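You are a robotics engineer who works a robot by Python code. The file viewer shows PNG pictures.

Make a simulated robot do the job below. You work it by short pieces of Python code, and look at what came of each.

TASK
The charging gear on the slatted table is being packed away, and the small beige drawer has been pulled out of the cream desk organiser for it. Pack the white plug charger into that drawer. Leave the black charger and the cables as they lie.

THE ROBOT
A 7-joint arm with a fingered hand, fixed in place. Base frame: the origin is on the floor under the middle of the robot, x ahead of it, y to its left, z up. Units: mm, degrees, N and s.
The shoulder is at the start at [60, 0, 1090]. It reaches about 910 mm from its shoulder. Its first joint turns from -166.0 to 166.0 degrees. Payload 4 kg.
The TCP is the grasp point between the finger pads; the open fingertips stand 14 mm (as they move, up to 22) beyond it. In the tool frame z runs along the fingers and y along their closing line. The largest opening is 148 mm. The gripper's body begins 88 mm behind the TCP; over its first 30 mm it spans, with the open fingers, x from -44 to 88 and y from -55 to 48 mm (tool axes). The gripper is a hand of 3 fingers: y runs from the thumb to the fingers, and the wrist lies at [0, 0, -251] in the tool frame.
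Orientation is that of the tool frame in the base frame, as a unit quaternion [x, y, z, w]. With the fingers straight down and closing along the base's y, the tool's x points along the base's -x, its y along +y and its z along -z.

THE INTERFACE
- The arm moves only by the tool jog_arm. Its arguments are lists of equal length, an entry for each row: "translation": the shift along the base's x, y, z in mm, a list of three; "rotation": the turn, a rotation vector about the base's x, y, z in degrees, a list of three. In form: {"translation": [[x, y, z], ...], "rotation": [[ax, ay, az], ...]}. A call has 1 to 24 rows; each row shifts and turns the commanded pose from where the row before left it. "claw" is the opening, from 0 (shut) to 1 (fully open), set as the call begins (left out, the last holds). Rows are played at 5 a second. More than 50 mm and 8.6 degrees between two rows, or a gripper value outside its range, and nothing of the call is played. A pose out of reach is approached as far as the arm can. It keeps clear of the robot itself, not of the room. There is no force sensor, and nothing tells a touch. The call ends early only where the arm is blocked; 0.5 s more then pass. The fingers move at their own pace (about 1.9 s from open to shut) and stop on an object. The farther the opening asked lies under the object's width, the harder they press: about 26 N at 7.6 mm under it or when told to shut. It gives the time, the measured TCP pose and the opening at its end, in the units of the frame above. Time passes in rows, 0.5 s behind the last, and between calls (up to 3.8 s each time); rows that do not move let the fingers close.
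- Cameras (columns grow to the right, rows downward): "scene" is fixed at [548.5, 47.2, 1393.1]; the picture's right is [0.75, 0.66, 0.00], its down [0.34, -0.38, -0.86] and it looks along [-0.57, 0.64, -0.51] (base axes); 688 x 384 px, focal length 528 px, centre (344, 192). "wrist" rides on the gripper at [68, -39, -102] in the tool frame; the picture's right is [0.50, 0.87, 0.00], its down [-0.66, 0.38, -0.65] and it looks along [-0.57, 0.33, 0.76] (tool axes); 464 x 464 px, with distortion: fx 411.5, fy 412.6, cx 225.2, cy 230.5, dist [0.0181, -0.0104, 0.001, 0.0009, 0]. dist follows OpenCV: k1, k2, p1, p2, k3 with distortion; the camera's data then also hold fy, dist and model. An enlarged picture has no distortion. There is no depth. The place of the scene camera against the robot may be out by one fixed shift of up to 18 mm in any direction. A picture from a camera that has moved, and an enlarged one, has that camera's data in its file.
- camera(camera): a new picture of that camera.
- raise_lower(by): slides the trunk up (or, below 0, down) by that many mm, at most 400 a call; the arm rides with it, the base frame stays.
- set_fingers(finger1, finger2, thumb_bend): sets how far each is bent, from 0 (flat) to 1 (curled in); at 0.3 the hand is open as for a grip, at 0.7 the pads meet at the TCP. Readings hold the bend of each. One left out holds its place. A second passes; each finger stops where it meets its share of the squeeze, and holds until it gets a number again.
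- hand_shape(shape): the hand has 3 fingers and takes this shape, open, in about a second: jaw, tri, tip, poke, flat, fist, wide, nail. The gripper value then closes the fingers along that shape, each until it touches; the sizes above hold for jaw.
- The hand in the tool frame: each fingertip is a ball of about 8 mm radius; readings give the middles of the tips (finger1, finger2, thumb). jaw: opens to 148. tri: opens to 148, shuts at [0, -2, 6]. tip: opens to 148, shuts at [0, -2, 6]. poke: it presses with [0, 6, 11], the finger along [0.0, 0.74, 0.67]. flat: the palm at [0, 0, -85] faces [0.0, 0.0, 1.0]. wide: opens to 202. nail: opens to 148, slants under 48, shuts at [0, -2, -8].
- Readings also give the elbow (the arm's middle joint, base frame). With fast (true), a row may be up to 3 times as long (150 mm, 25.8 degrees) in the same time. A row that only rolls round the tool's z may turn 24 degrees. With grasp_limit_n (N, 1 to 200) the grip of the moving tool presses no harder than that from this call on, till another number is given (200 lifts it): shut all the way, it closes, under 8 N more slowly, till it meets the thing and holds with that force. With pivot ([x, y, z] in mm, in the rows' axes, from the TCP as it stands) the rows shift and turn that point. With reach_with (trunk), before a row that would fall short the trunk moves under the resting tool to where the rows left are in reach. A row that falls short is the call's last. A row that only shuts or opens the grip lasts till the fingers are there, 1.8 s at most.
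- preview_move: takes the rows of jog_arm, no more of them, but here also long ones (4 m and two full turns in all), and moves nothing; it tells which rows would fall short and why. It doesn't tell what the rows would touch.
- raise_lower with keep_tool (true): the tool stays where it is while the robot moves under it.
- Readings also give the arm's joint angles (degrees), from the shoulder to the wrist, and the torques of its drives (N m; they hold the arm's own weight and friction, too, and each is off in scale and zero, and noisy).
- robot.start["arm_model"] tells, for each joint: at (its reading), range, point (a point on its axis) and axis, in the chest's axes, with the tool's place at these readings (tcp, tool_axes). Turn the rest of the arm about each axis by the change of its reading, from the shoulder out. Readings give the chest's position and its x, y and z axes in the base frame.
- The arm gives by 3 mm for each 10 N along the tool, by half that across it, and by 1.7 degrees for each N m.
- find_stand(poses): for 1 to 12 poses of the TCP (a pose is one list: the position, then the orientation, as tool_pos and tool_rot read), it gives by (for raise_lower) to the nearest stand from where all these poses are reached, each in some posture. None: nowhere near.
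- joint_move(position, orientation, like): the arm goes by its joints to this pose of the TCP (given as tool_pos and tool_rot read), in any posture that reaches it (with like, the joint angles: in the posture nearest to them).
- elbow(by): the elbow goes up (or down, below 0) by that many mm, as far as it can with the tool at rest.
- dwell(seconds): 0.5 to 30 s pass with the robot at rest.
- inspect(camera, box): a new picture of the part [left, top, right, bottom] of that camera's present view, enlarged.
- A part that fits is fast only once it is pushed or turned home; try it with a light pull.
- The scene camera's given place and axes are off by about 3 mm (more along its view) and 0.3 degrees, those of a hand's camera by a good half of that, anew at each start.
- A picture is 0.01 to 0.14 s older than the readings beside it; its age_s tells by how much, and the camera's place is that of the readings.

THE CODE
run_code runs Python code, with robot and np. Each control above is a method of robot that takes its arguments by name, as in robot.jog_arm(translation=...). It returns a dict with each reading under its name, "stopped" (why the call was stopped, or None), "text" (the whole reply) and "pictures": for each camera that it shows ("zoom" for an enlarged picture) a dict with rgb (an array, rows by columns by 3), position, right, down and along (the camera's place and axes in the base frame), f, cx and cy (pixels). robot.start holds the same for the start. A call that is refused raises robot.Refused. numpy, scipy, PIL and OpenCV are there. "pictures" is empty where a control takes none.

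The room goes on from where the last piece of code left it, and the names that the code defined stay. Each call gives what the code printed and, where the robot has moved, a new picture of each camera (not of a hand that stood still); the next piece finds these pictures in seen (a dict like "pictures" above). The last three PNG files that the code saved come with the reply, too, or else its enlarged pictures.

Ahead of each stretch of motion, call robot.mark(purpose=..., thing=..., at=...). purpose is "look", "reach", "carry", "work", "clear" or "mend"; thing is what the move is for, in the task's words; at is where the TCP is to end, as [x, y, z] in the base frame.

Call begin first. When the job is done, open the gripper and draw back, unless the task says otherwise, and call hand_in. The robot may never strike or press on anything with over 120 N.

Request:
begin()

```text
The code runs in /workdir/runs/start0.
t: 0.0
tool_pos: [-54.3, 393.2, 1169.5]
tool_rot: [0.0, 1.0, 0.0, -0.001]
finger_gap: 148.1
shape: jaw
bend: [0.3, 0.3, 0.3]
fingertips: [[71.1, 41.6, 5.8], [-71.4, 41.0, 6.4], [-0.1, -81.7, 5.4]]
joint angles: [-103.2, 8.0, 3.5, 88.0, -0.5, 84.0, 16.7]
joint torques: [0.57, -10.44, 0.09, -5.42, 0.11, -0.04, 0.05]
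elbow: [38.3, 79.3, 1414.9]
trunk travel left (down, up): [-525.0, 65.0]
chest position: [0.2, 0.2, 1089.8]
chest axes: [[1.0, 0.0, 0.0001], [0.0, 1.0, -0.0002], [-0.0001, 0.0002, 1.0]]
at 0 s; pictures: scene, wrist
```

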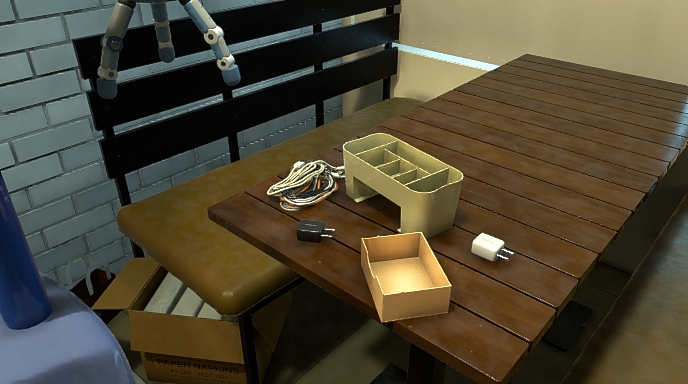

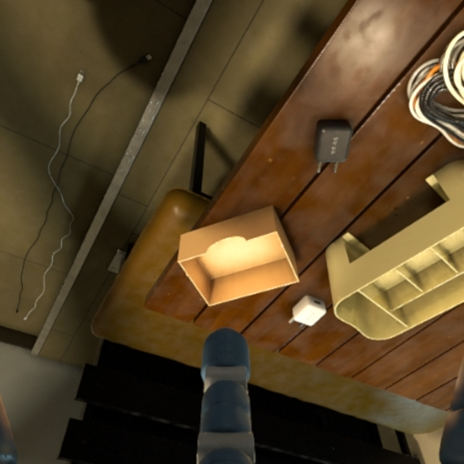

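```python
s=robot.start
print(s.keys())
for k,v in s['pictures'].items():
    print(k,{a:b for a,b in v.items() if a!='rgb'})
print(s['arm_model'])
r1=robot.inspect(camera='scene',box=[455,215,535,280])
r2=robot.inspect(camera='scene',box=[340,215,470,335])
r3=robot.inspect(camera='wrist',box=[270,275,350,345])
for r in (r1,r2,r3):
    print({a:b for a,b in r['pictures']['zoom'].items() if a!='rgb'}, r['pictures']['zoom']['rgb'].shape)
```

```text
dict_keys(['stopped', 'text', 't', 'tool_pos', 'tool_rot', 'finger_gap', 'shape', 'bend', 'fingertips', 'joint angles', 'joint torques', 'elbow', 'trunk travel left (down, up)', 'chest position', 'chest axes', 'pictures', 'arm_model'])
scene {'position': array([ 548.5,   47.2, 1393.1]), 'right': array([0.7476, 0.6641, 0.    ]), 'down': array([ 0.3389, -0.3815, -0.86  ]), 'along': array([-0.5711,  0.6429, -0.5103]), 'f': 527.5, 'cx': 344.0, 'cy': 192.0, 'age_s': 0.111}
wrist {'position': array([-121.9,  354.9, 1272.6]), 'right': array([-4.995e-01,  8.663e-01, -7.000e-04]), 'down': array([0.6553, 0.3784, 0.6538]), 'along': array([ 0.5666,  0.3261, -0.7566]), 'f': 411.5, 'cx': 225.2, 'cy': 230.5, 'fy': 412.6, 'dist': array([ 0.0181, -0.0104,  0.001 ,  0.0009,  0.    ]), 'model': 'radial', 'age_s': 0.048}
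{'at': [-103.19, 8.01, 3.52, 87.98, -0.49, 84.03, 16.73], 'range': [[-164.0, 164.0], [-84.0, 118.0], [-147.0, 147.0], [2.0, 147.0], [-164.0, 164.0], [-115.0, 115.0], [-172.0, 172.0]], 'point': [[60.1, -0.1, -161.7], [60.1, -0.2, 0.2], [56.9, 13.5, 100.2], [39.0, 80.0, 328.5], [8.6, 182.3, 354.0], [-54.4, 391.8, 331.2], [-54.4, 391.8, 261.2]], 'axis': [[-0.0001, 0.0002, -1.0], [-0.9736, -0.2281, 0.0], [-0.0317, 0.1354, 0.9903], [-0.9579, -0.2869, 0.0086], [-0.2862, 0.9525, -0.1038], [-0.9577, -0.2878, 0.0], [-0.0001, 0.0003, -1.0]], 'slides': [False, False, False, False, False, False, False], 'tcp': [-54.4, 391.9, 80.5], 'tool_axes': [[-1.0, 0.0, 0.0001], [0.0, 1.0, 0.0003], [-0.0001, 0.0003, -1.0]]}
{'position': array([ 548.5,   47.2, 1393.1]), 'right': array([0.7476, 0.6641, 0.    ]), 'down': array([ 0.3389, -0.3815, -0.86  ]), 'along': array([-0.5711,  0.6429, -0.5103]), 'f': 3116.4, 'cx': -548.1, 'cy': -135.9, 'age_s': 0.111} (384, 688, 3)
{'position': array([ 548.5,   47.2, 1393.1]), 'right': array([0.7476, 0.6641, 0.    ]), 'down': array([ 0.3389, -0.3815, -0.86  ]), 'along': array([-0.5711,  0.6429, -0.5103]), 'f': 1688.1, 'cx': 148.8, 'cy': -73.6, 'age_s': 0.111} (384, 688, 3)
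{'position': array([-121.9,  354.9, 1272.6]), 'right': array([-4.995e-01,  8.663e-01, -7.000e-04]), 'down': array([0.6553, 0.3784, 0.6538]), 'along': array([ 0.5666,  0.3261, -0.7566]), 'f': 2392.5, 'cx': -259.6, 'cy': -227.7, 'age_s': 0.048} (464, 464, 3)
at 0 s; pictures: 002_zoom.png, 003_zoom.png, 004_zoom.png
```

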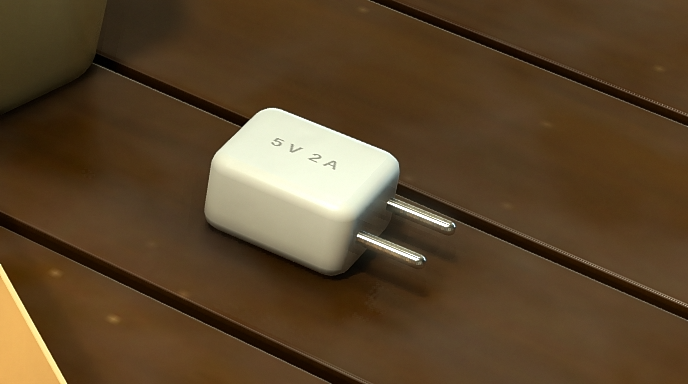

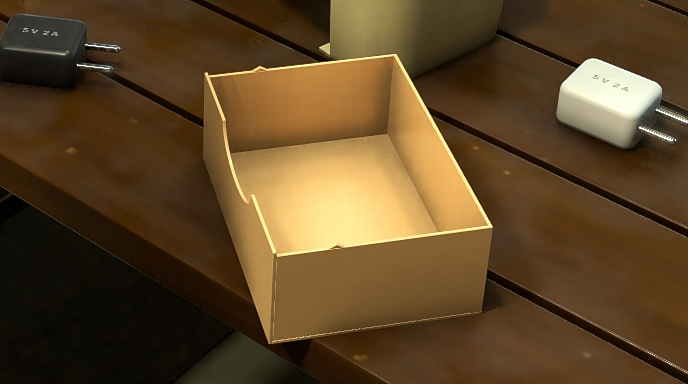

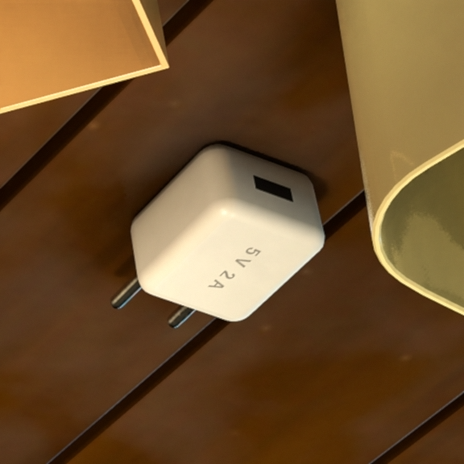

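```python
r4=robot.inspect(camera='wrist',box=[170,190,310,330])
r5=robot.inspect(camera='scene',box=[330,120,480,245])
r6=robot.inspect(camera='wrist',box=[300,150,464,350])
for r in (r4,r5,r6):
    print({a:b for a,b in r['pictures']['zoom'].items() if a!='rgb'}, r['pictures']['zoom']['rgb'].shape)
```

```text
{'position': array([-121.9,  354.9, 1272.6]), 'right': array([-4.995e-01,  8.663e-01, -7.000e-04]), 'down': array([0.6553, 0.3784, 0.6538]), 'along': array([ 0.5666,  0.3261, -0.7566]), 'f': 1364.7, 'cx': 183.0, 'cy': 134.6, 'age_s': 0.048} (464, 464, 3)
{'position': array([ 548.5,   47.2, 1393.1]), 'right': array([0.7476, 0.6641, 0.    ]), 'down': array([ 0.3389, -0.3815, -0.86  ]), 'along': array([-0.5711,  0.6429, -0.5103]), 'f': 1620.5, 'cx': 156.6, 'cy': 221.2, 'age_s': 0.111} (384, 688, 3)
{'position': array([-121.9,  354.9, 1272.6]), 'right': array([-4.995e-01,  8.663e-01, -7.000e-04]), 'down': array([0.6553, 0.3784, 0.6538]), 'along': array([ 0.5666,  0.3261, -0.7566]), 'f': 959.4, 'cx': -94.3, 'cy': 187.0, 'age_s': 0.048} (464, 464, 3)
at 0 s; pictures: 005_zoom.png, 006_zoom.png, 007_zoom.png
```

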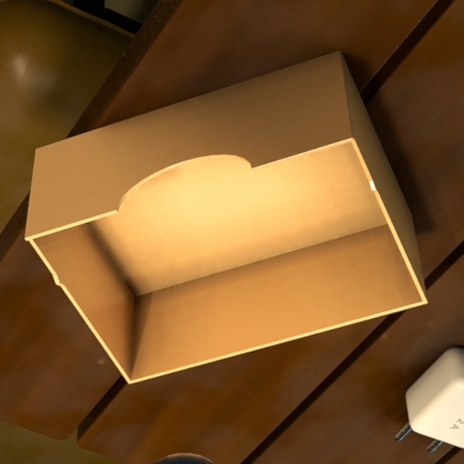

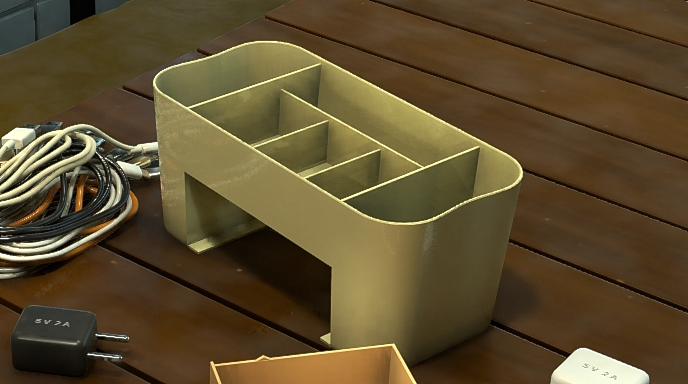

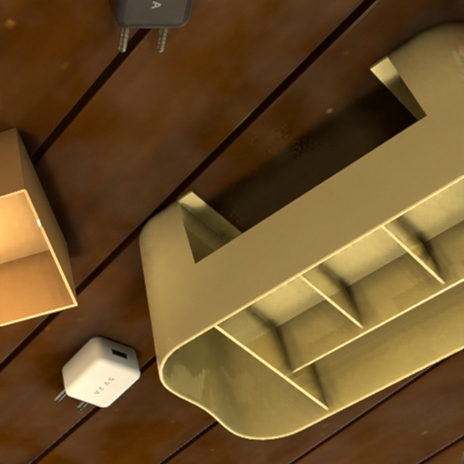

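```python
def ray(p,u,v):
    d=p['along']+p['right']*(u-p['cx'])/p['f']+p['down']*(v-p['cy'])/p.get('fy',p['f'])
    return np.array(p['position']),d/np.linalg.norm(d)
def tri(*obs):
    A=np.zeros((3,3));b=np.zeros(3);rs=[]
    for p,u,v in obs:
        o,d=ray(p,u,v);M=np.eye(3)-np.outer(d,d);A+=M;b+=M@o;rs.append((o,M))
    x=np.linalg.solve(A,b)
    return x.round(1),[round(float(np.linalg.norm(M@(x-o))),1) for o,M in rs]
def onz(p,u,v,z):
    o,d=ray(p,u,v);return (o+d*(z-o[2])/d[2]).round(1)
def proj(p,x):
    d=np.array(x)-p['position'];z=d@p['along']
    return np.array([p['cx']+p['f']*(d@p['right'])/z,p['cy']+p.get('fy',p['f'])*(d@p['down'])/z])
Z=lambda r:r['pictures']['zoom']
z1,z2,z3,z4,z5,z6=map(Z,(r1,r2,r3,r4,r5,r6))
for n,a,b in [('A',(206,74),(354,139)),('B',(396,55),(427,302)),('C',(492,227),(130,383)),('D',(274,254),(26,238)),('Ab',(204,158),(340,51)),('Db',(270,343),(36,149)),('Bin',(388,134),(386,225))]:
    print(n,tri((z2,*a),(z4,*b)))
for n,a,b in [('pin1',(422,260),(116,304)),('pin2',(452,227),(173,324)),('5',(278,143),(253,252)),('A',(332,165),(216,285)),('V',(295,149),(243,264))]:
    print(n,tri((z1,*a),(z3,*b)))
for n,a,b in [('div1',(342,200),(216,326)),('div2',(479,148),(327,408)),('open',(332,265),(195,263)),('open2',(185,172),(426,116))]:
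    print(n,tri((z5,*a),(z6,*b)))
```

```text
A (array([122.8, 566.6, 909.6]), [1.8, 1.8])
B (array([181.5, 643.2, 907.1]), [2.7, 2.7])
C (array([285.5, 565. , 906.2]), [2.3, 2.3])
D (array([226.5, 487.9, 908.2]), [1.5, 1.5])
Ab (array([123. , 566.1, 858.3]), [1.7, 1.7])
Db (array([226.8, 487.6, 857.2]), [1.6, 1.6])
Bin (array([186.5, 633.1, 865.3]), [3.6, 3.6])
pin1 (array([299.4, 719.5, 869.2]), [3.2, 3.2])
pin2 (array([298.8, 738.6, 869.2]), [3.1, 3.1])
5 (array([250.6, 726.6, 881. ]), [3.0, 3.0])
A (array([266.9, 727. , 881. ]), [3.1, 3.1])
V (array([255.6, 727.1, 881.2]), [2.9, 2.9])
div1 (array([120.4, 676.7, 955.1]), [3.4, 3.4])
div2 (array([143. , 778.3, 953.8]), [3.7, 3.7])
open (array([118.4, 673.5, 914.2]), [3.7, 3.7])
open2 (array([-10.8, 700.1, 914.9]), [3.0, 3.0])
at 0 s; pictures: none, as the robot has not moved
```

```python
from scipy.spatial.transform import Rotation as Rot
from PIL import Image, ImageDraw
r7=robot.inspect(camera='scene',box=[70,0,270,112]); z7=Z(r7)
def tips(r):
    R=Rot.from_quat(r['tool_rot']).as_matrix()
    return [np.array(r['tool_pos'])+R@np.array(t) for t in r['fingertips']]
im=Image.fromarray(z7['rgb']).resize((1376,768),Image.LANCZOS);d=ImageDraw.Draw(im)
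for t in tips(s):
    p=proj(z7,t)*2;rad=8*z7['f']/((t-z7['position'])@z7['along'])*2;print(t,p,rad)
    d.ellipse([p[0]-rad,p[1]-rad,p[0]+rad,p[1]+rad],outline='red')
im.save('hand.png')
```

```text
[-125.41145779  434.8        1163.84221146] [694.43603519 454.03708895] 38.52957032027324
[  17.08705721  434.2        1162.95721294] [1123.56768617  615.4835809 ] 43.207595639578344
[ -54.21080019  311.5        1164.0998108 ] [304.35688853 696.62293159] 45.86096570846464
at 0 s; pictures: hand.png
```

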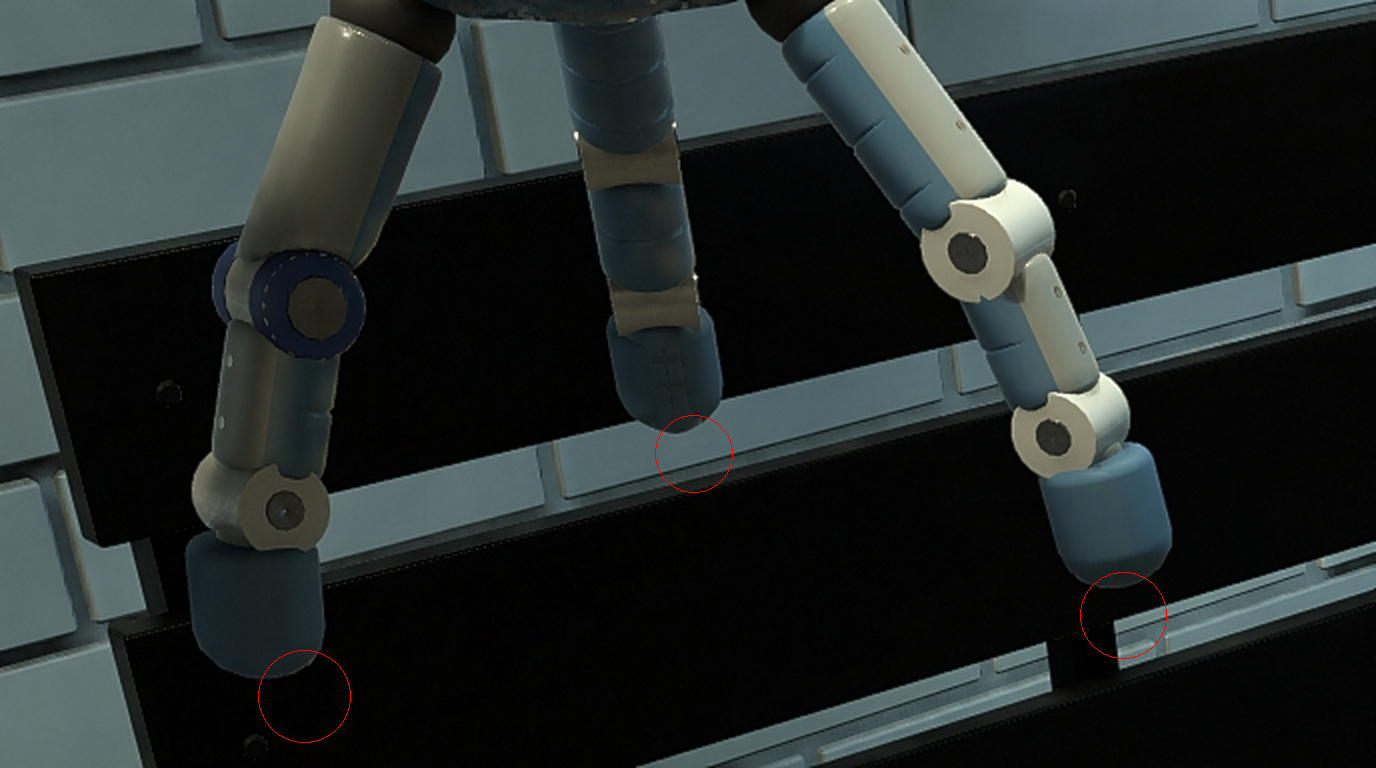

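```python
from scipy.optimize import least_squares
pairs=[(z2,a,z4,b) for a,b in [((206,74),(354,139)),((396,55),(427,302)),((492,227),(130,383)),((274,254),(26,238)),((204,158),(340,51)),((270,343),(36,149))]]
pairs+=[(z1,a,z3,b) for a,b in [((422,260),(116,304)),((452,227),(173,324)),((278,143),(253,252)),((332,165),(216,285)),((295,149),(243,264))]]
pairs+=[(z5,a,z6,b) for a,b in [((342,200),(216,326)),((479,148),(327,408)),((332,265),(195,263)),((185,172),(426,116))]]
names='A B C D Ab Db pin1 pin2 5 A_ V div1 div2 open open2'.split()
def adj(p,sh,rv):
    q=dict(p);R=Rot.from_rotvec(np.radians(rv)).as_matrix()
    q['position']=p['position']+sh
    for k in('right','down','along'):q[k]=R@p[k]
    return q
T=tips(s);tobs=[(669/2,390/2),(1114/2,541/2),(260/2,629/2)]
def res(x):
    out=[]
    for pa,a,pb,b in pairs:
        o1,d1=ray(adj(pa,x[:3],x[3:6]),*a);o2,d2=ray(adj(pb,x[6:9],x[9:12]),*b)
        n=np.cross(d1,d2);out.append((o1-o2)@n/np.linalg.norm(n)/0.5)
    for t,o in zip(T,tobs): out+=list((proj(adj(z7,x[:3],x[3:6]),t)-o)/4)
    return np.r_[out,x[:3]/10,x[3:6]/0.3,x[6:9]/1.7,x[9:12]/0.25]
f=least_squares(res,np.zeros(12));X=f.x;print(X.round(2),f.fun.round(1))
for n,(pa,a,pb,b) in zip(names,pairs): print(n,tri((adj(pa,X[:3],X[3:6]),*a),(adj(pb,X[6:9],X[9:12]),*b)))
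for tilt in (0,10,15,18,21,24,27):
    R=Rot.from_rotvec(np.radians(tilt)*np.array([0.963,-0.268,0]))*Rot.from_quat([0,1,0,0])
    print(tilt,robot.find_stand(poses=[[258,725,872,*R.as_quat()]])['text'])
```

```text
[ -5.13   5.08 -13.64  -0.02  -0.15  -0.04   0.2   -0.09  -1.06  -0.07
   0.09  -0.02] [ 1.3  0.4  0.4  0.6  0.  -1.2 -0.9 -0.2  0.5  0.   1.1 -0.1  0.8 -2.8
  0.3  0.1 -0.  -1.   0.9  0.9 -0.3 -0.5  0.5 -1.4 -0.1 -0.5 -0.1  0.1
 -0.1 -0.6 -0.3  0.4 -0.1]
A (array([125. , 567. , 901.9]), [0.3, 0.3])
B (array([183.1, 643. , 900.2]), [0.1, 0.1])
C (array([286.6, 563.6, 900.9]), [0.1, 0.1])
D (array([228.7, 487. , 902.5]), [0.1, 0.1])
Ab (array([125.1, 566.6, 850.6]), [0.0, 0.0])
Db (array([228.7, 486.9, 851.6]), [0.3, 0.3])
pin1 (array([299.7, 717.9, 863.6]), [0.2, 0.2])
pin2 (array([299.1, 737. , 863.5]), [0.1, 0.1])
5 (array([251.3, 725.5, 874.9]), [0.1, 0.1])
A_ (array([267.5, 725.7, 875.1]), [0.0, 0.0])
V (array([256.3, 725.9, 875.2]), [0.3, 0.3])
div1 (array([122. , 677.2, 947.4]), [0.0, 0.0])
div2 (array([144.1, 778.3, 946.5]), [0.2, 0.2])
open (array([120.1, 674.2, 906.4]), [0.7, 0.7])
open2 (array([ -9.9, 703.1, 905. ]), [0.1, 0.1])
0 by: None
10 by: None
15 by: None
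18 by: None
21 by: None
24 by: None
27 by: None
at 0 s; pictures: scene, wrist
```

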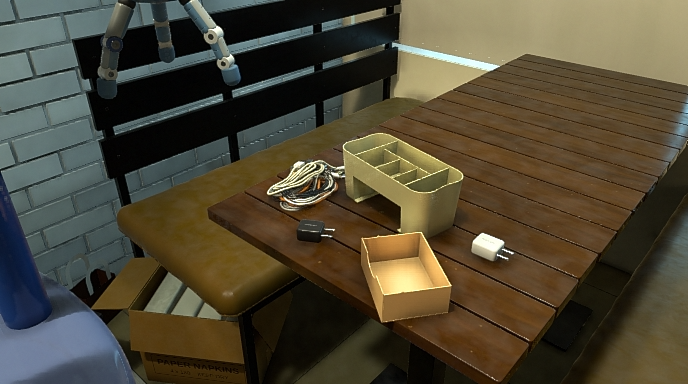

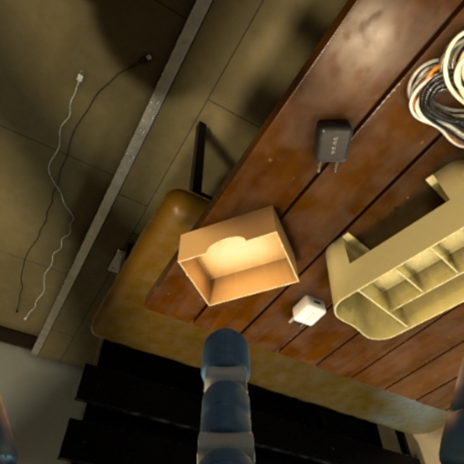

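```python
p0=np.array(s['tool_pos']);R0=Rot.from_quat(s['tool_rot'])
def Rt(yaw,tilt,az=74.7):
    a=np.radians(az)
    return Rot.from_rotvec(np.radians(tilt)*np.array([np.sin(a),-np.cos(a),0]))*Rot.from_rotvec([0,0,np.radians(yaw)])*Rot.from_quat([0,1,0,0])
for tilt in (0,18,22,26,30,35,45):
    R=Rt(0,tilt)
    r=robot.preview_move(translation=[list(np.array([258,725,866])-p0)],rotation=[list(np.degrees((R*R0.inv()).as_rotvec()))])
    print(tilt,r['text'],'\n   ',robot.find_stand(poses=[[258,725,866,*R.as_quat()]])['text'])
```

```text
0 would fall short: row 1 (row 1: the arm is stretched; short by 130.0 mm and 0.0 degrees; no clear posture reaches the last pose from here; with reach_with the robot looks for a place from which the rows are in reach)
fingertips at the last pose, as now bent (base frame): [[187.0, 765.0, 861.0], [329.0, 765.0, 861.0], [258.0, 642.0, 861.0]] 
    by: None
18 would fall short: row 1 (row 1: the arm is stretched; short by 13.0 mm and 0.0 degrees; no clear posture reaches the last pose from here; it does with the tool turned by [15.0, 0.0, 1.0] degrees about the base axes; with reach_with the robot looks for a place from which the rows are in reach)
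fingertips at the last pose, as now bent (base frame): [[187.0, 766.0, 867.0], [329.0, 764.0, 879.0], [259.0, 647.0, 837.0]] 
    by: None
22 every row is in reach
fingertips at the last pose, as now bent (base frame): [[187.0, 766.0, 869.0], [328.0, 763.0, 883.0], [260.0, 650.0, 832.0]] 
    by: None
26 every row is in reach
fingertips at the last pose, as now bent (base frame): [[187.0, 765.0, 870.0], [328.0, 762.0, 887.0], [261.0, 652.0, 827.0]] 
    by: None
30 every row is in reach
fingertips at the last pose, as now bent (base frame): [[187.0, 765.0, 872.0], [328.0, 760.0, 891.0], [261.0, 655.0, 822.0]] 
    by: 0.0
35 every row is in reach
fingertips at the last pose, as now bent (base frame): [[187.0, 765.0, 874.0], [327.0, 758.0, 895.0], [263.0, 659.0, 816.0]] 
    by: 0.0
45 every row is in reach
fingertips at the last pose, as now bent (base frame): [[186.0, 763.0, 877.0], [325.0, 752.0, 904.0], [265.0, 668.0, 807.0]] 
    by: 0.0
at 0 s; pictures: scene, wrist
```

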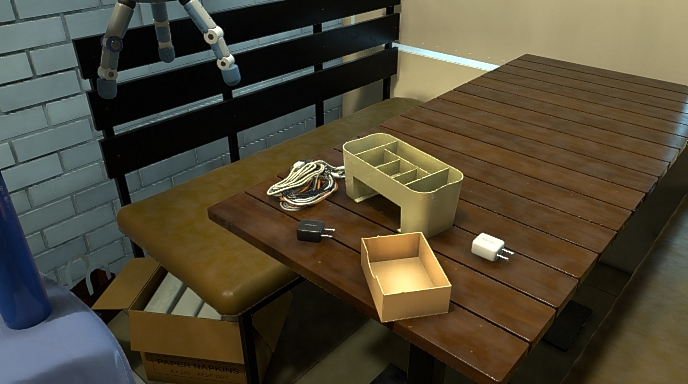

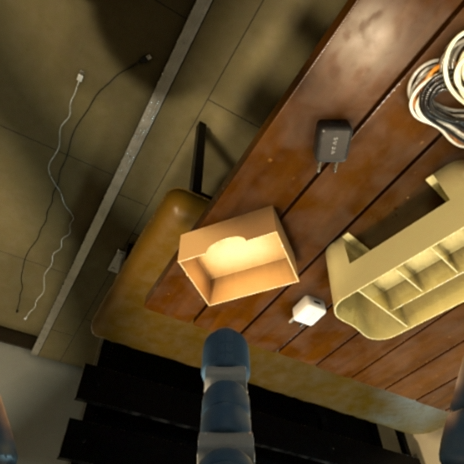

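```python
SC=lambda p:adj(p,X[:3],X[3:6]); WC=lambda p:adj(p,X[6:9],X[9:12])
print('organiser rim');
for uv in [(479,146),(505,155),(522,174),(510,190),(470,200),(440,217),(400,223),(360,213),(342,200)]: print(uv,onz(SC(z5),*uv,947))
# finger joints, in finger plane
Rm=R0.as_matrix()
def infinger(uv,az):
    e=Rm@np.array([np.cos(az),np.sin(az),0]);n=np.cross(e,Rm[:,2]);o,d=ray(SC(z7),uv[0]/2,uv[1]/2)
    x=o+d*((p0-o)@n)/(d@n);return round((x-p0)@e,1),round((x-p0)@Rm[:,2],1)
print('f2',[infinger(uv,np.radians(150)) for uv in [(792,-8),(988,241),(1071,425),(1114,541),(1122,587)]])
print('th',[infinger(uv,np.radians(-90)) for uv in [(395,10),(288,300),(261,501),(257,629),(260,678)]])
# rounded-box silhouette fit
import cv2
from scipy.spatial import ConvexHull
def boxpts(q):
    cx,cy,z0,yaw,L,W,H,rr=q
    sp=np.array([[np.cos(a)*np.cos(b),np.sin(a)*np.cos(b),np.sin(b)] for a in np.linspace(0,2*np.pi,36,endpoint=False) for b in np.linspace(-np.pi/2,np.pi/2,13)])
    P=np.sign(sp+1e-9)*np.array([L/2-rr,W/2-rr,H/2-rr])+rr*sp
    return Rot.from_rotvec([0,0,np.radians(yaw)]).apply(P)+[cx,cy,z0+H/2]
def projN(p,P):
    d=P-p['position'];z=d@p['along']
    return np.c_[p['cx']+p['f']*(d@p['right'])/z,p['cy']+p.get('fy',p['f'])*(d@p['down'])/z]
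def sdist(p,q,uv):
    h=ConvexHull(projN(p,boxpts(q)));return (np.c_[uv,np.ones(len(uv))]@h.equations.T).max(1)
o1=np.array([(273,108),(258,113),(235,134),(214,156),(209,180),(205,210),(212,224),(260,247),(320,273),(335,275),(350,266),(399,180),(398,162),(388,153),(330,128),(290,112)])
o3=np.array([(218,143),(205,149),(170,182),(135,217),(131,232),(137,275),(144,291),(185,306),(230,321),(245,318),(285,283),(321,248),(324,232),(314,187),(305,175),(260,158)])
fq=least_squares(lambda q:np.r_[sdist(SC(z1),q,o1),sdist(WC(z3),q,o3)],[259,726,851,0,43,33,24,4]);Q=fq.x;print(Q.round(1),fq.fun.round(1))
ims=[]
for p in (SC(z1),WC(z3)):
    im=p['rgb'].copy();P=projN(p,boxpts(Q));h=ConvexHull(P);cv2.polylines(im,[P[h.vertices].round().astype(np.int32)],True,(255,0,0),1);ims.append(cv2.copyMakeBorder(im,0,464-im.shape[0],0,0,0))
Image.fromarray(np.hstack(ims)).save('fit.png')
```

```text
organiser rim
(479, 146) [143.4 779.1 947. ]
(505, 155) [160.  779.6 947. ]
(522, 174) [178.5 766.8 947. ]
(510, 190) [182.8 746.9 947. ]
(470, 200) [172.5 723.3 947. ]
(440, 217) [170.4 697.6 947. ]
(400, 223) [158.2 678.5 947. ]
(360, 213) [136.7 673.  947. ]
(342, 200) [121.6 677.8 947. ]
f2 [(np.float64(36.3), np.float64(-88.2)), (np.float64(66.6), np.float64(-47.9)), (np.float64(78.2), np.float64(-16.0)), (np.float64(84.0), np.float64(4.9)), (np.float64(84.6), np.float64(13.6))]
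th [(np.float64(37.0), np.float64(-89.0)), (np.float64(65.6), np.float64(-46.9)), (np.float64(77.8), np.float64(-15.6)), (np.float64(83.5), np.float64(5.4)), (np.float64(84.9), np.float64(13.7))]
[260.1 725.7 849.7   1.8  43.3  36.2  26.3   6.2] [-0.5  0.1  0.8 -0.1 -0.7 -0.8 -1.2 -0.5 -0.6 -0.9 -0.2 -0.2  0.4 -0.5
  0.6  0.4  1.2 -0.1  0.9  0.8  0.2  0.1  1.2 -0.3 -0.5 -0.4  0.2 -0.7
 -0.3  0.8  0.7  0. ]
at 0 s; pictures: fit.png
```

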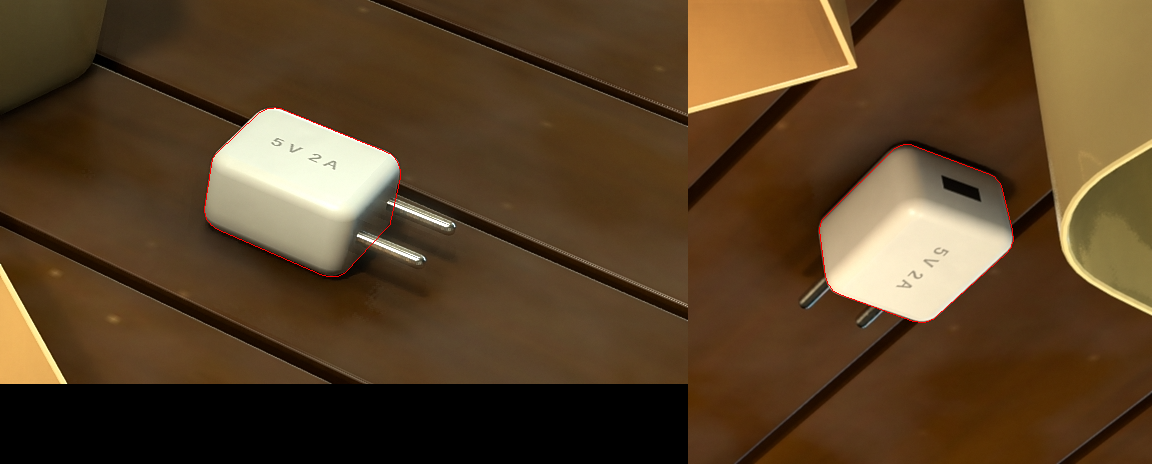

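```python
from scipy.spatial.transform import Slerp
def rows(pa,Ra,ctrl,Rb,n,ease=True):
    pts=[np.array(pa,float)]+[np.array(c,float) for c in ctrl]
    def bez(t):
        q=pts
        while len(q)>1:q=[a*(1-t)+b*t for a,b in zip(q[:-1],q[1:])]
        return q[0]
    u=np.linspace(0,1,n+1)
    if ease:u=0.25*u+0.75*(3*u**2-2*u**3)
    P=[bez(t) for t in u];rv=(Rb*Ra.inv()).as_rotvec()
    tr=[(b-a).round(2).tolist() for a,b in zip(P[:-1],P[1:])]
    ro=[np.degrees(rv*(b-a)).round(3).tolist() for a,b in zip(u[:-1],u[1:])]
    return dict(translation=tr,rotation=ro)
def pose(r):return np.array(r['tool_pos']),Rot.from_quat(r['tool_rot'])
Rg=Rt(61.8,17,80)
e=Rg.apply([-0.866,0.5,0]);print('far dir',e,np.degrees(np.arctan2(e[1],e[0])))
near=np.array([261,695.7,860.5])
pg=near-Rg.apply([3.5,-2,6]);print('grasp',pg,'far tip',pg+Rg.apply([-0.866*50,25,13.3]),pg+Rg.apply([-0.866*58,29,12.8]))
w=pg+Rg.apply([0,0,-251]);print('wrist',w,np.linalg.norm(w-[60,0,1090]))
pre=pg+np.array([-2,-12,78])
mv=rows(p0,R0,[[150,590,1110],pre],Rg,16)
print(np.linalg.norm(mv['translation'],axis=1).max(),np.linalg.norm(mv['rotation'],axis=1).max())
m2=rows(pre,Rg,[pg],Rg,6)
print(robot.preview_move(translation=mv['translation']+m2['translation'],rotation=mv['rotation']+m2['rotation'])['text'])
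```

```text
far dir [-0.03884983  0.95736316  0.28618607] 92.32378995742165
grasp [260.55673412 697.83212841 867.39257164] far tip [259.28948093 749.52975444 868.98302195] [258.95329735 757.04469477 871.7506629 ]
wrist [ 247.81351087  625.56171809 1107.42506539] 653.3796835811644
42.02033436325799 5.467603679858297
every row is in reach
fingertips at the last pose, as now bent (base frame): [[192.0, 658.0, 846.0], [258.0, 777.0, 886.0], [333.0, 661.0, 855.0]]
at 0 s; pictures: scene, wrist
```

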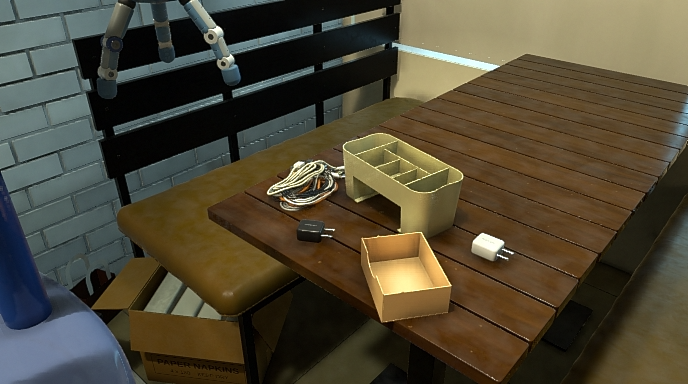

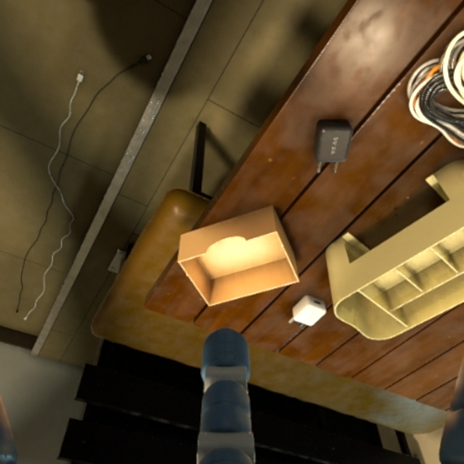

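```python
AZ={'f1':np.radians(30),'f2':np.radians(150),'th':np.radians(-90)}
FM=dict(base=(35,-89),L=(51,33.7,21.7),op=np.array([35,20,15.]),sh=np.array([5,-29,-45.]))
def joints(u):
    a=np.radians(FM['op']+(FM['sh']-FM['op'])*u);P=[np.array(FM['base'],float)]
    for l,t in zip(FM['L'],a):P.append(P[-1]+l*np.array([np.sin(t),np.cos(t)]))
    return np.array(P)
def u_of(r):
    us=np.linspace(-0.2,1.2,141);return np.interp(-r,[-joints(u)[-1,0] for u in us],us)
def finger(name,r):
    J=joints(u_of(r));P=np.vstack([np.linspace(a,b,8) for a,b in zip(J[:-1],J[1:])]);a=AZ[name]
    return np.c_[P[:,0]*np.cos(a),P[:,0]*np.sin(a),P[:,1]]
print([joints(u)[-1].round(1) for u in (0,.25,.5,.75,1)])
DC=np.array([[125,567],[183.1,643],[286.6,563.6],[228.7,487]]);dc=DC.mean(0)
ul=(DC[2]+DC[3]-DC[0]-DC[1])/2;DL=np.linalg.norm(ul);ul/=DL;us_=np.array([-ul[1],ul[0]]);DW=(DC[1]+DC[2]-DC[0]-DC[3])@us_/2
print(dc,DL,DW,np.degrees(np.arctan2(ul[1],ul[0])))
RIM=901.5
def wallclear(P,rad):
    a=(P[:,:2]-dc)@ul;b=(P[:,:2]-dc)@us_
    h=np.minimum(DL/2-2-abs(a),DW/2-2-abs(b));dz=np.maximum(P[:,2]-RIM,0)
    ho=np.where(h>0,h,np.minimum(h+2,0))
    return np.where(dz>0,np.hypot(ho,dz),h)-rad
hand=np.vstack([finger('f1',8),finger('th',8),finger('f2',50),finger('f2',56)])
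cq=Q.copy();cq[1]-=2.5
chg=np.vstack([boxpts(cq)[::7],[[300,715,863],[299.5,734,863]]])
H=Rg.apply(hand)+pg;c0=np.array([cq[0],cq[1],850])
from scipy.optimize import minimize
for yaw in range(-90,91,10):
    Ry=Rot.from_rotvec([0,0,np.radians(yaw)]);h=Ry.apply(H-c0);c=Ry.apply(chg-c0)
    fn=lambda x:-min(wallclear(h+[x[0],x[1],852],11).min(),wallclear(c+[x[0],x[1],852],2).min())
    o=min((minimize(fn,dc+d,method='Nelder-Mead') for d in ([0,0],[10,10],[-10,10],[0,-10])),key=lambda o:o.fun)
    print(yaw,o.x.round(1),round(-o.fun,1))
```

```text
[array([81.4,  5.4]), array([63.1, 11.3]), array([44.2, 13.5]), array([25.5, 11.9]), array([7.8, 6.6])]
[205.85 565.15] 130.70979305316033 95.8404087971059 -37.5712646559136
-90 [229.9 571.5] -5.1
-80 [226.7 573.4] -8.5
-70 [215.5 577.8] -10.2
-60 [216.5 576.2] -10.2
-50 [204.1 582.7] -10.2
-40 [209.4 577.5] -8.9
-30 [213.8 577.2] -10.9
-20 [206.3 586.3] -12.1
-10 [223.3 575.8] -11.9
0 [196.9 598. ] -10.2
10 [209.9 584.9] -10.6
20 [211.3 579.6] -9.9
30 [203.8 580.7] -7.7
40 [201.7 577.4] -4.0
50 [197.6 575.4] 0.8
60 [188.2 570.5] 1.2
70 [182.5 563. ] 2.6
80 [180.  560.7] -0.6
90 [174.9 564.1] -5.1
at 0 s; pictures: none, as the robot has not moved
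```

```python
robot.mark(purpose='reach',thing='white plug charger',at=pg.round(1).tolist())
ra=robot.jog_arm(**mv,claw=0.68);print(ra['text'])
if not ra['stopped']:
    rb=robot.set_fingers(finger1=0.69,thumb_bend=0.69);print(rb['text'])
```

```text
t: 3.8
tool_pos: [258.5, 683.3, 945.9]
tool_rot: [-0.509, 0.848, 0.111, 0.096]
finger_gap: 100.9
shape: jaw
bend: [0.43, 0.43, 0.43]
fingertips: [[50.3, 28.6, 5.6], [-51.3, 29.2, 5.8], [0.4, -58.1, 5.7]]
joint angles: [-69.7, 62.7, 10.4, 38.9, -8.2, 62.1, -75.9]
joint torques: [0.77, -21.42, 1.12, -5.83, 0.07, -0.39, 0.16]
elbow: [161.4, 298.2, 1213.4]
joints allow a turn about the tool's z of: [260.0, -100.0]
trunk travel left (down, up): [-525.0, 65.0]
chest position: [0.2, 0.2, 1089.8]
chest axes: [[1.0, 0.0, 0.0001], [0.0, 1.0, -0.0002], [-0.0001, 0.0002, 1.0]]
t: 5.1
tool_pos: [258.6, 683.4, 946.1]
tool_rot: [-0.508, 0.849, 0.111, 0.096]
finger_gap: 9.5
shape: fingers
bend: [0.64, 0.43, 0.69]
fingertips: [[15.7, 9.6, 8.2], [-51.3, 29.2, 5.8], [0.3, -10.4, 5.8]]
joint angles: [-69.7, 62.6, 10.4, 39.0, -8.2, 62.0, -75.8]
joint torques: [0.8, -21.17, 0.55, -5.63, 0.09, -0.39, 0.1]
elbow: [164.1, 298.4, 1211.5]
trunk travel left (down, up): [-525.0, 65.0]
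chest position: [0.3, 0.3, 1089.8]
chest axes: [[1.0, 0.0, 0.0], [0.0, 1.0, -0.0003], [0.0, 0.0003, 1.0]]
at 5 s; pictures: scene, wrist
```

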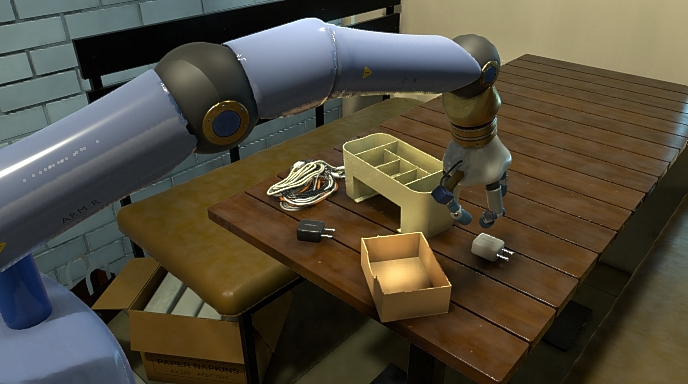

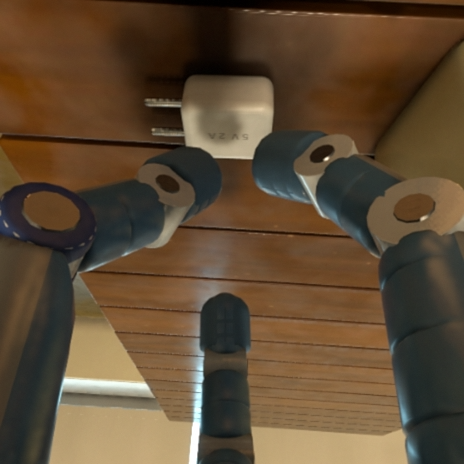

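```python
rc=robot.camera(camera='wrist');print(rc['text'])
r8=robot.inspect(camera='scene',box=[410,130,550,275]);z8=Z(r8)
r9=robot.inspect(camera='wrist',box=[130,40,310,220]);z9=Z(r9)
print(r8['text'])
```

```text
taken
2.65 times; it has an f, cx and cy of its own
at 5 s; pictures: 038_zoom.png, 039_zoom.png
```

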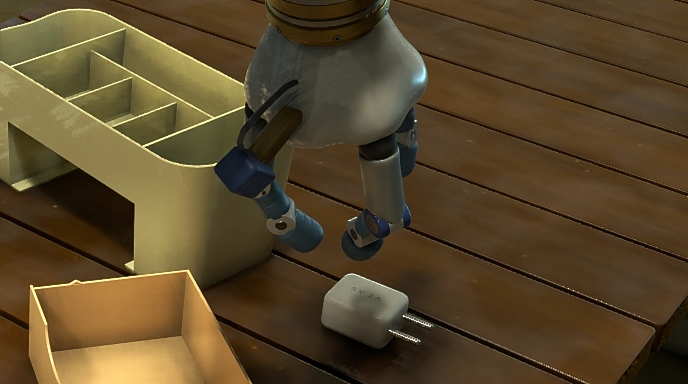

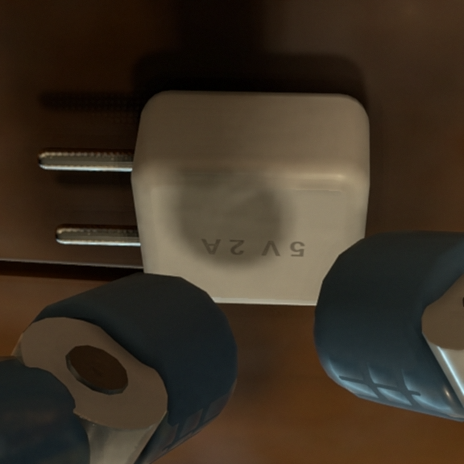

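```python
rd=robot.dwell(seconds=0.5);print(rd['text'])
for n,a,b in [('pin1',(420,340),(41,160)),('pin2',(432,326),(58,236)),('5',(353,288),(297,248)),('A',(379,300),(211,246))]:
    print(n,tri((SC(z8),*a),(z9,*b)))
for n,a,b in [('pin1',(422,260),(44,160)),('pin2',(452,227),(61,236)),('5',(278,143),(297,248)),('A',(332,165),(211,246)),('V',(295,149),(270,248))]:
    print(n,tri((SC(z1),*a),(z9,*b)),tri((WC(z3),*pairs[names.index({'A':'A_'}.get(n,n))][3]),(z9,*b)))
im=z9['rgb'].copy();P=projN(z9,boxpts(Q));h=ConvexHull(P);cv2.polylines(im,[P[h.vertices].round().astype(np.int32)],True,(255,0,0),1)
for t in tips(rd):
    p=proj(z9,t);rad=8*z9['f']/((t-z9['position'])@z9['along']);cv2.circle(im,tuple(p.round().astype(int)),int(rad),(0,255,0),1)
Image.fromarray(im).resize((928,928)).save('fit.png')
```

```text
t: 5.6
tool_pos: [258.6, 683.4, 946.1]
tool_rot: [-0.508, 0.849, 0.111, 0.096]
finger_gap: 2.7
shape: fingers
bend: [0.69, 0.43, 0.69]
fingertips: [[8.9, 5.0, 6.1], [-51.3, 29.2, 5.8], [0.3, -10.4, 5.8]]
joint angles: [-69.7, 62.6, 10.4, 39.0, -8.2, 62.0, -75.8]
joint torques: [0.44, -21.15, 0.85, -5.73, 0.08, -0.33, 0.12]
elbow: [164.1, 298.4, 1211.5]
trunk travel left (down, up): [-525.0, 65.0]
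chest position: [0.3, 0.3, 1089.8]
chest axes: [[1.0, 0.0, 0.0], [0.0, 1.0, -0.0003], [0.0, 0.0003, 1.0]]
pin1 (array([301.3, 714.5, 867.4]), [0.6, 0.6])
pin2 (array([300.3, 732.9, 867.1]), [0.1, 0.1])
5 (array([253. , 719.8, 879.6]), [0.1, 0.1])
A (array([268.9, 723.8, 876.3]), [0.2, 0.2])
pin1 (array([300.8, 715. , 866. ]), [0.1, 0.1]) (array([302.3, 719.8, 860.7]), [0.3, 0.3])
pin2 (array([300.1, 734.2, 865.7]), [0.0, 0.0]) (array([301.3, 738.9, 861.2]), [0.1, 0.1])
5 (array([252.9, 721.9, 877.6]), [0.1, 0.1]) (array([252.8, 726.9, 873.1]), [0.4, 0.4])
A (array([268.8, 722.6, 877.6]), [0.2, 0.2]) (array([269.3, 727.3, 873.1]), [0.1, 0.1])
V (array([257.9, 722. , 877.8]), [0.1, 0.1]) (array([258. , 727.4, 873.3]), [0.5, 0.5])
at 6 s; pictures: scene, wrist, fit.png
```

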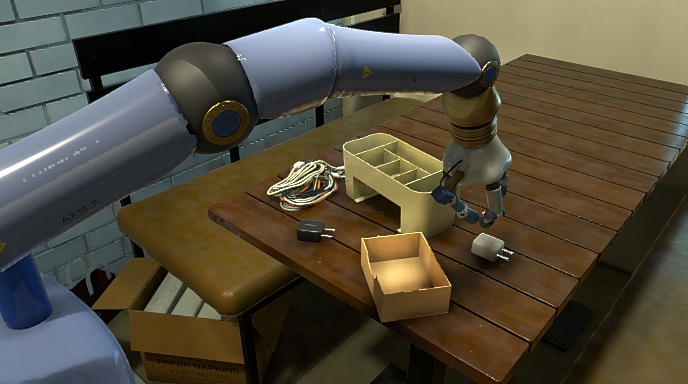

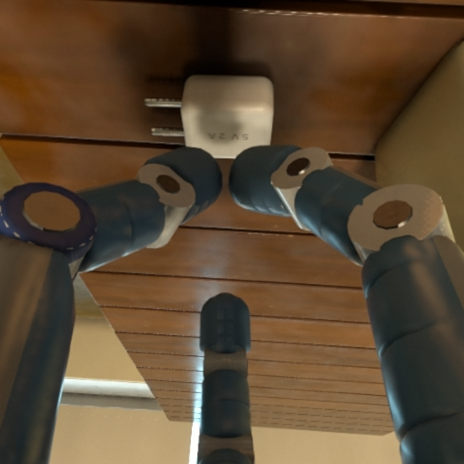

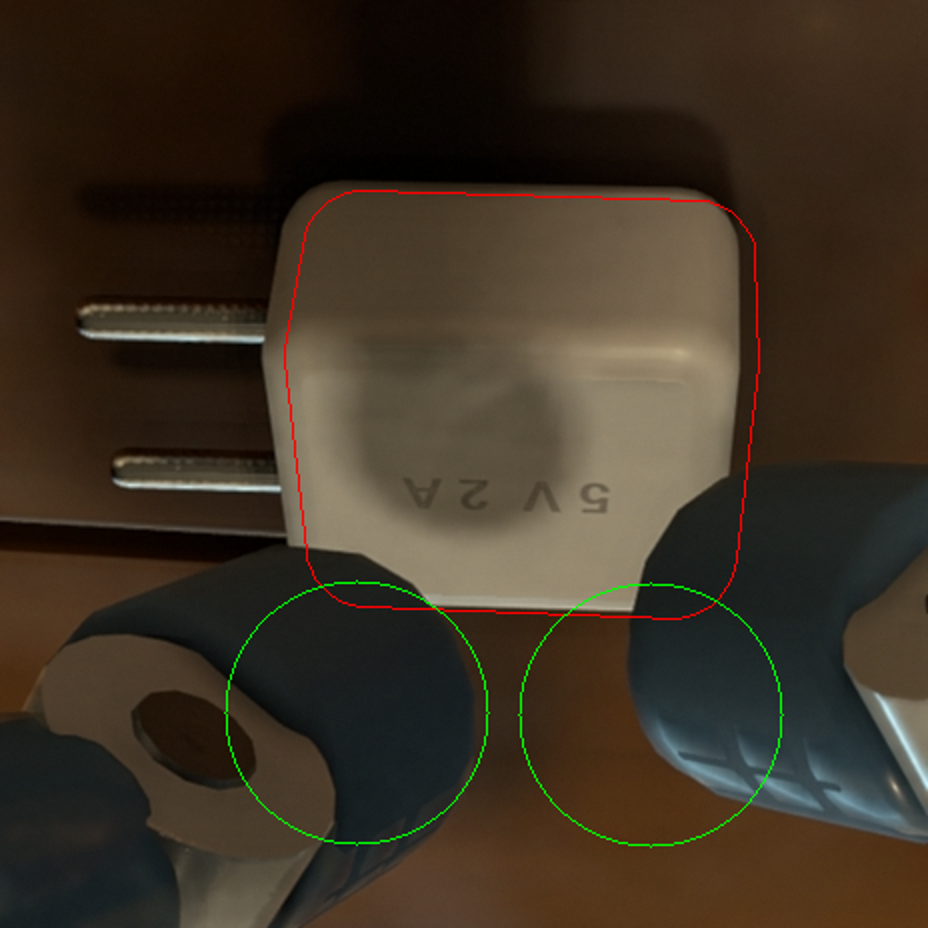

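```python
r10=robot.inspect(camera='wrist',box=[130,40,310,220]);z10=Z(r10)
r11=robot.inspect(camera='scene',box=[435,165,535,270]);z11=Z(r11)
r12=robot.inspect(camera='wrist',box=[170,270,280,380]);z12=Z(r12)
ims=[]
for p in (z10,SC(z11),z12):
    im=p['rgb'].copy()
    for t in tips(rd):
        q=proj(p,t);rad=8*p['f']/((t-p['position'])@p['along']);cv2.circle(im,tuple(q.round().astype(int)),int(rad),(0,255,0),1)
    ims.append(cv2.copyMakeBorder(im,0,464-im.shape[0],0,0,0))
Image.fromarray(np.hstack(ims)).save('tips.png')
o9=np.array([(350,182),(500,184),(680,188),(722,207),(738,250),(739,330),(733,440),(620,609),(450,606),(286,530),(272,410),(263,350),(280,240),(300,198)])/2
def wadj(p,Rtool,x,y=np.zeros(6)):
    return adj(p,Rtool.apply(x[:3])+y[:3],Rtool.apply(x[3:6])+y[3:6])
Rd=pose(rd)[1]
obs9={'pin1':(43,160),'pin2':(60,236),'5':(297,248),'A_':(211,246),'V':(270,248)}
def res2(x):
    S=lambda p:adj(p,x[:3],x[3:6]);W0=lambda p:wadj(p,R0,x[6:12],x[12:18]);W1=lambda p:wadj(p,Rd,x[6:12],x[18:24]);q=x[24:32]
    out=[]
    for n,(pa,a,pb,b) in zip(names,pairs):
        ob=[(S(pa),*a),(W0(pb),*b)]+([(W1(z9),*obs9[n])] if n in obs9 else [])
        A=np.zeros((3,3));bb=np.zeros(3);rs=[]
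        for p,u,v in ob:
            o,d=ray(p,u,v);M=np.eye(3)-np.outer(d,d);A+=M;bb+=M@o;rs.append((o,M))
        P=np.linalg.solve(A,bb)
        for o,M in rs:out+=list(M@(P-o)/0.35)
    for t,o in zip(T,tobs): out+=list((proj(S(z7),t)-o)/4)
    out+=list(sdist(S(z1),q,o1)/1.5)+list(sdist(W0(z3),q,o3)/1.5)+list(sdist(W1(z9),q,o9)/1.5)
    return np.r_[out,x[:3]/10,x[3:6]/0.25,x[6:9]/1.3,x[9:12]/0.17,x[12:15]/0.4,x[15:18]/0.12,x[18:21]/0.4,x[21:24]/0.12]
f2=least_squares(res2,np.r_[X[:6],np.zeros(18),Q]);Y=f2.x;print(Y.round(2),f2.cost)
cov=np.linalg.inv(f2.jac.T@f2.jac);print(np.sqrt(np.diag(cov))[24:].round(2))
SC=lambda p:adj(p,Y[:3],Y[3:6]);WC=lambda p:wadj(p,R0,Y[6:12],Y[12:18]);Q=Y[24:32]
for n,(pa,a,pb,b) in list(zip(names,pairs))[:11]: print(n,tri((SC(pa),*a),(WC(pb),*b)))
```

```text
[-2.1500e+00  3.5900e+00 -1.2690e+01 -6.0000e-02 -1.1000e-01 -5.0000e-02
 -6.5000e-01 -1.5000e-01  8.9000e-01  4.0000e-02  0.0000e+00  1.0000e-01
  3.0000e-02 -7.0000e-02 -1.0000e-01 -5.0000e-02  0.0000e+00 -3.0000e-02
 -4.0000e-02  5.0000e-02  3.0000e-02  1.0000e-02  3.0000e-02 -1.0000e-02
  2.6249e+02  7.2516e+02  8.4962e+02  2.1900e+00  4.3300e+01  3.6240e+01
  2.6170e+01  6.0700e+00] 14.96275266241986
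[1.2  1.19 1.65 0.48 0.37 0.55 0.54 0.53]
A (array([126.8, 566.6, 901.7]), [0.4, 0.4])
B (array([185.2, 642.5, 900. ]), [0.1, 0.1])
C (array([288.9, 563. , 900.7]), [0.1, 0.1])
D (array([230.7, 486.3, 902.2]), [0.1, 0.1])
Ab (array([126.9, 566. , 850.3]), [0.1, 0.1])
Db (array([230.8, 486.1, 851.3]), [0.3, 0.3])
pin1 (array([302.1, 717.3, 863.5]), [0.2, 0.2])
pin2 (array([301.5, 736.3, 863.4]), [0.0, 0.0])
5 (array([253.6, 725. , 874.7]), [0.2, 0.2])
A_ (array([269.8, 725.2, 874.9]), [0.1, 0.1])
V (array([258.7, 725.4, 875. ]), [0.3, 0.3])
at 6 s; pictures: tips.png
```

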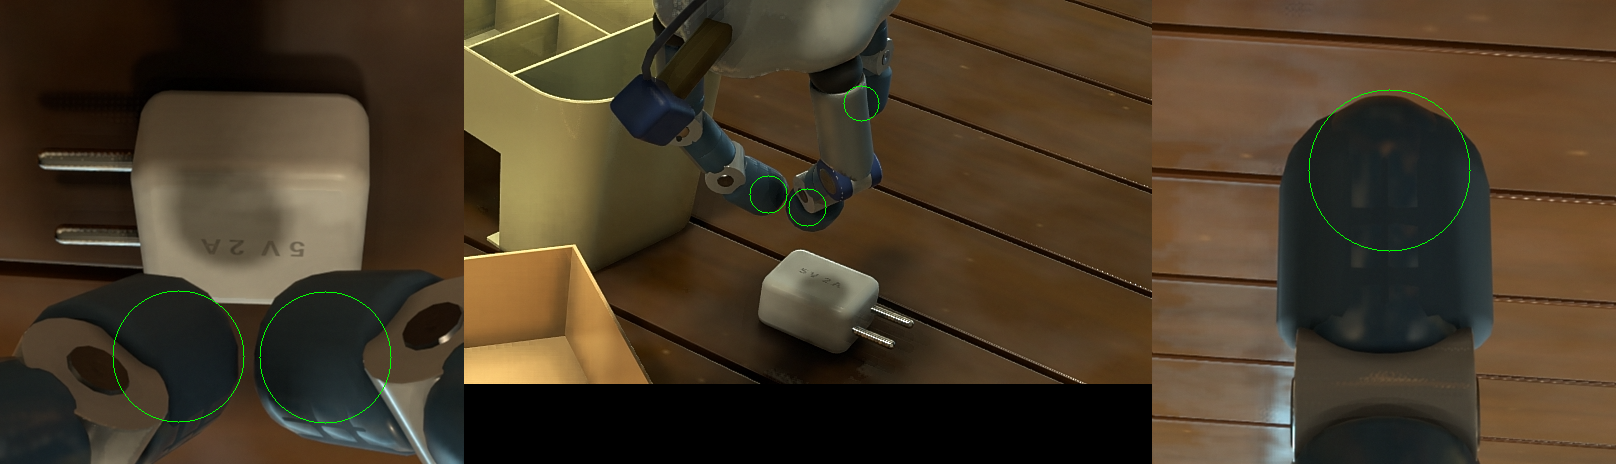

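```python
Rg=Rt(61.8,16.7,79)
e=Rg.apply([-0.866,0.5,0]);print('far dir',np.degrees(np.arctan2(e[1],e[0])))
pg=np.array([264.3,695.5,861.0])-Rg.apply([4.6,-2.7,6]);print(pg,[ (pg+Rg.apply(t)).round(1) for t in rd['fingertips']])
w=pg+Rg.apply([0,0,-251]);print('wrist',np.linalg.norm(w-[60,0,1090]))
pc,Rc=pose(rd)
m2=rows(pc,Rc,[pg+[0,-1,35],pg],Rg,7)
pv=robot.preview_move(**m2);print(pv['text'])
if 'every row' in pv['text']:
    robot.mark(purpose='reach',thing='white plug charger',at=pg.round(1).tolist())
    re=robot.jog_arm(**m2,grasp_limit_n=10);print(re['text']);print([t.round(1) for t in tips(re)])
    r13=robot.inspect(camera='scene',box=[445,200,535,275]);z13=Z(r13)
```

```text
far dir 92.34464228785895
[263.72343837 698.92240667 868.2391097 ] [array([255.5, 695.5, 860.4]), array([262.1, 757.2, 879.2]), array([273.1, 695.5, 861.7])]
wrist 656.4814616934024
every row is in reach
fingertips at the last pose, as now bent (base frame): [[255.0, 697.0, 861.0], [262.0, 758.0, 879.0], [273.0, 697.0, 862.0]]
t: 7.4
tool_pos: [264.9, 699.3, 886.8]
tool_rot: [-0.507, 0.848, 0.113, 0.107]
finger_gap: 0.0
shape: fingers
bend: [0.71, 0.43, 0.69]
fingertips: [[5.1, 5.2, 3.7], [-51.3, 29.2, 5.8], [-0.8, -7.7, 3.5]]
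joint angles: [-70.6, 72.6, 10.0, 30.0, -9.1, 60.1, -76.4]
joint torques: [-2.09, 4.48, 0.9, 7.76, 0.84, 1.54, 0.24]
elbow: [164.3, 316.8, 1158.9]
joints allow a turn about the tool's z of: [260.0, -100.0]
trunk travel left (down, up): [-525.0, 65.0]
chest position: [-0.3, -2.7, 1090.0]
chest axes: [[1.0, -0.0002, 0.001], [0.0002, 1.0, 0.0031], [-0.001, -0.0031, 1.0]]
[array([258.2, 698.5, 882.2]), array([263.2, 757.3, 898.9]), array([272.3, 697.5, 883.1])]
at 7 s; pictures: scene, wrist, 047_zoom.png
```

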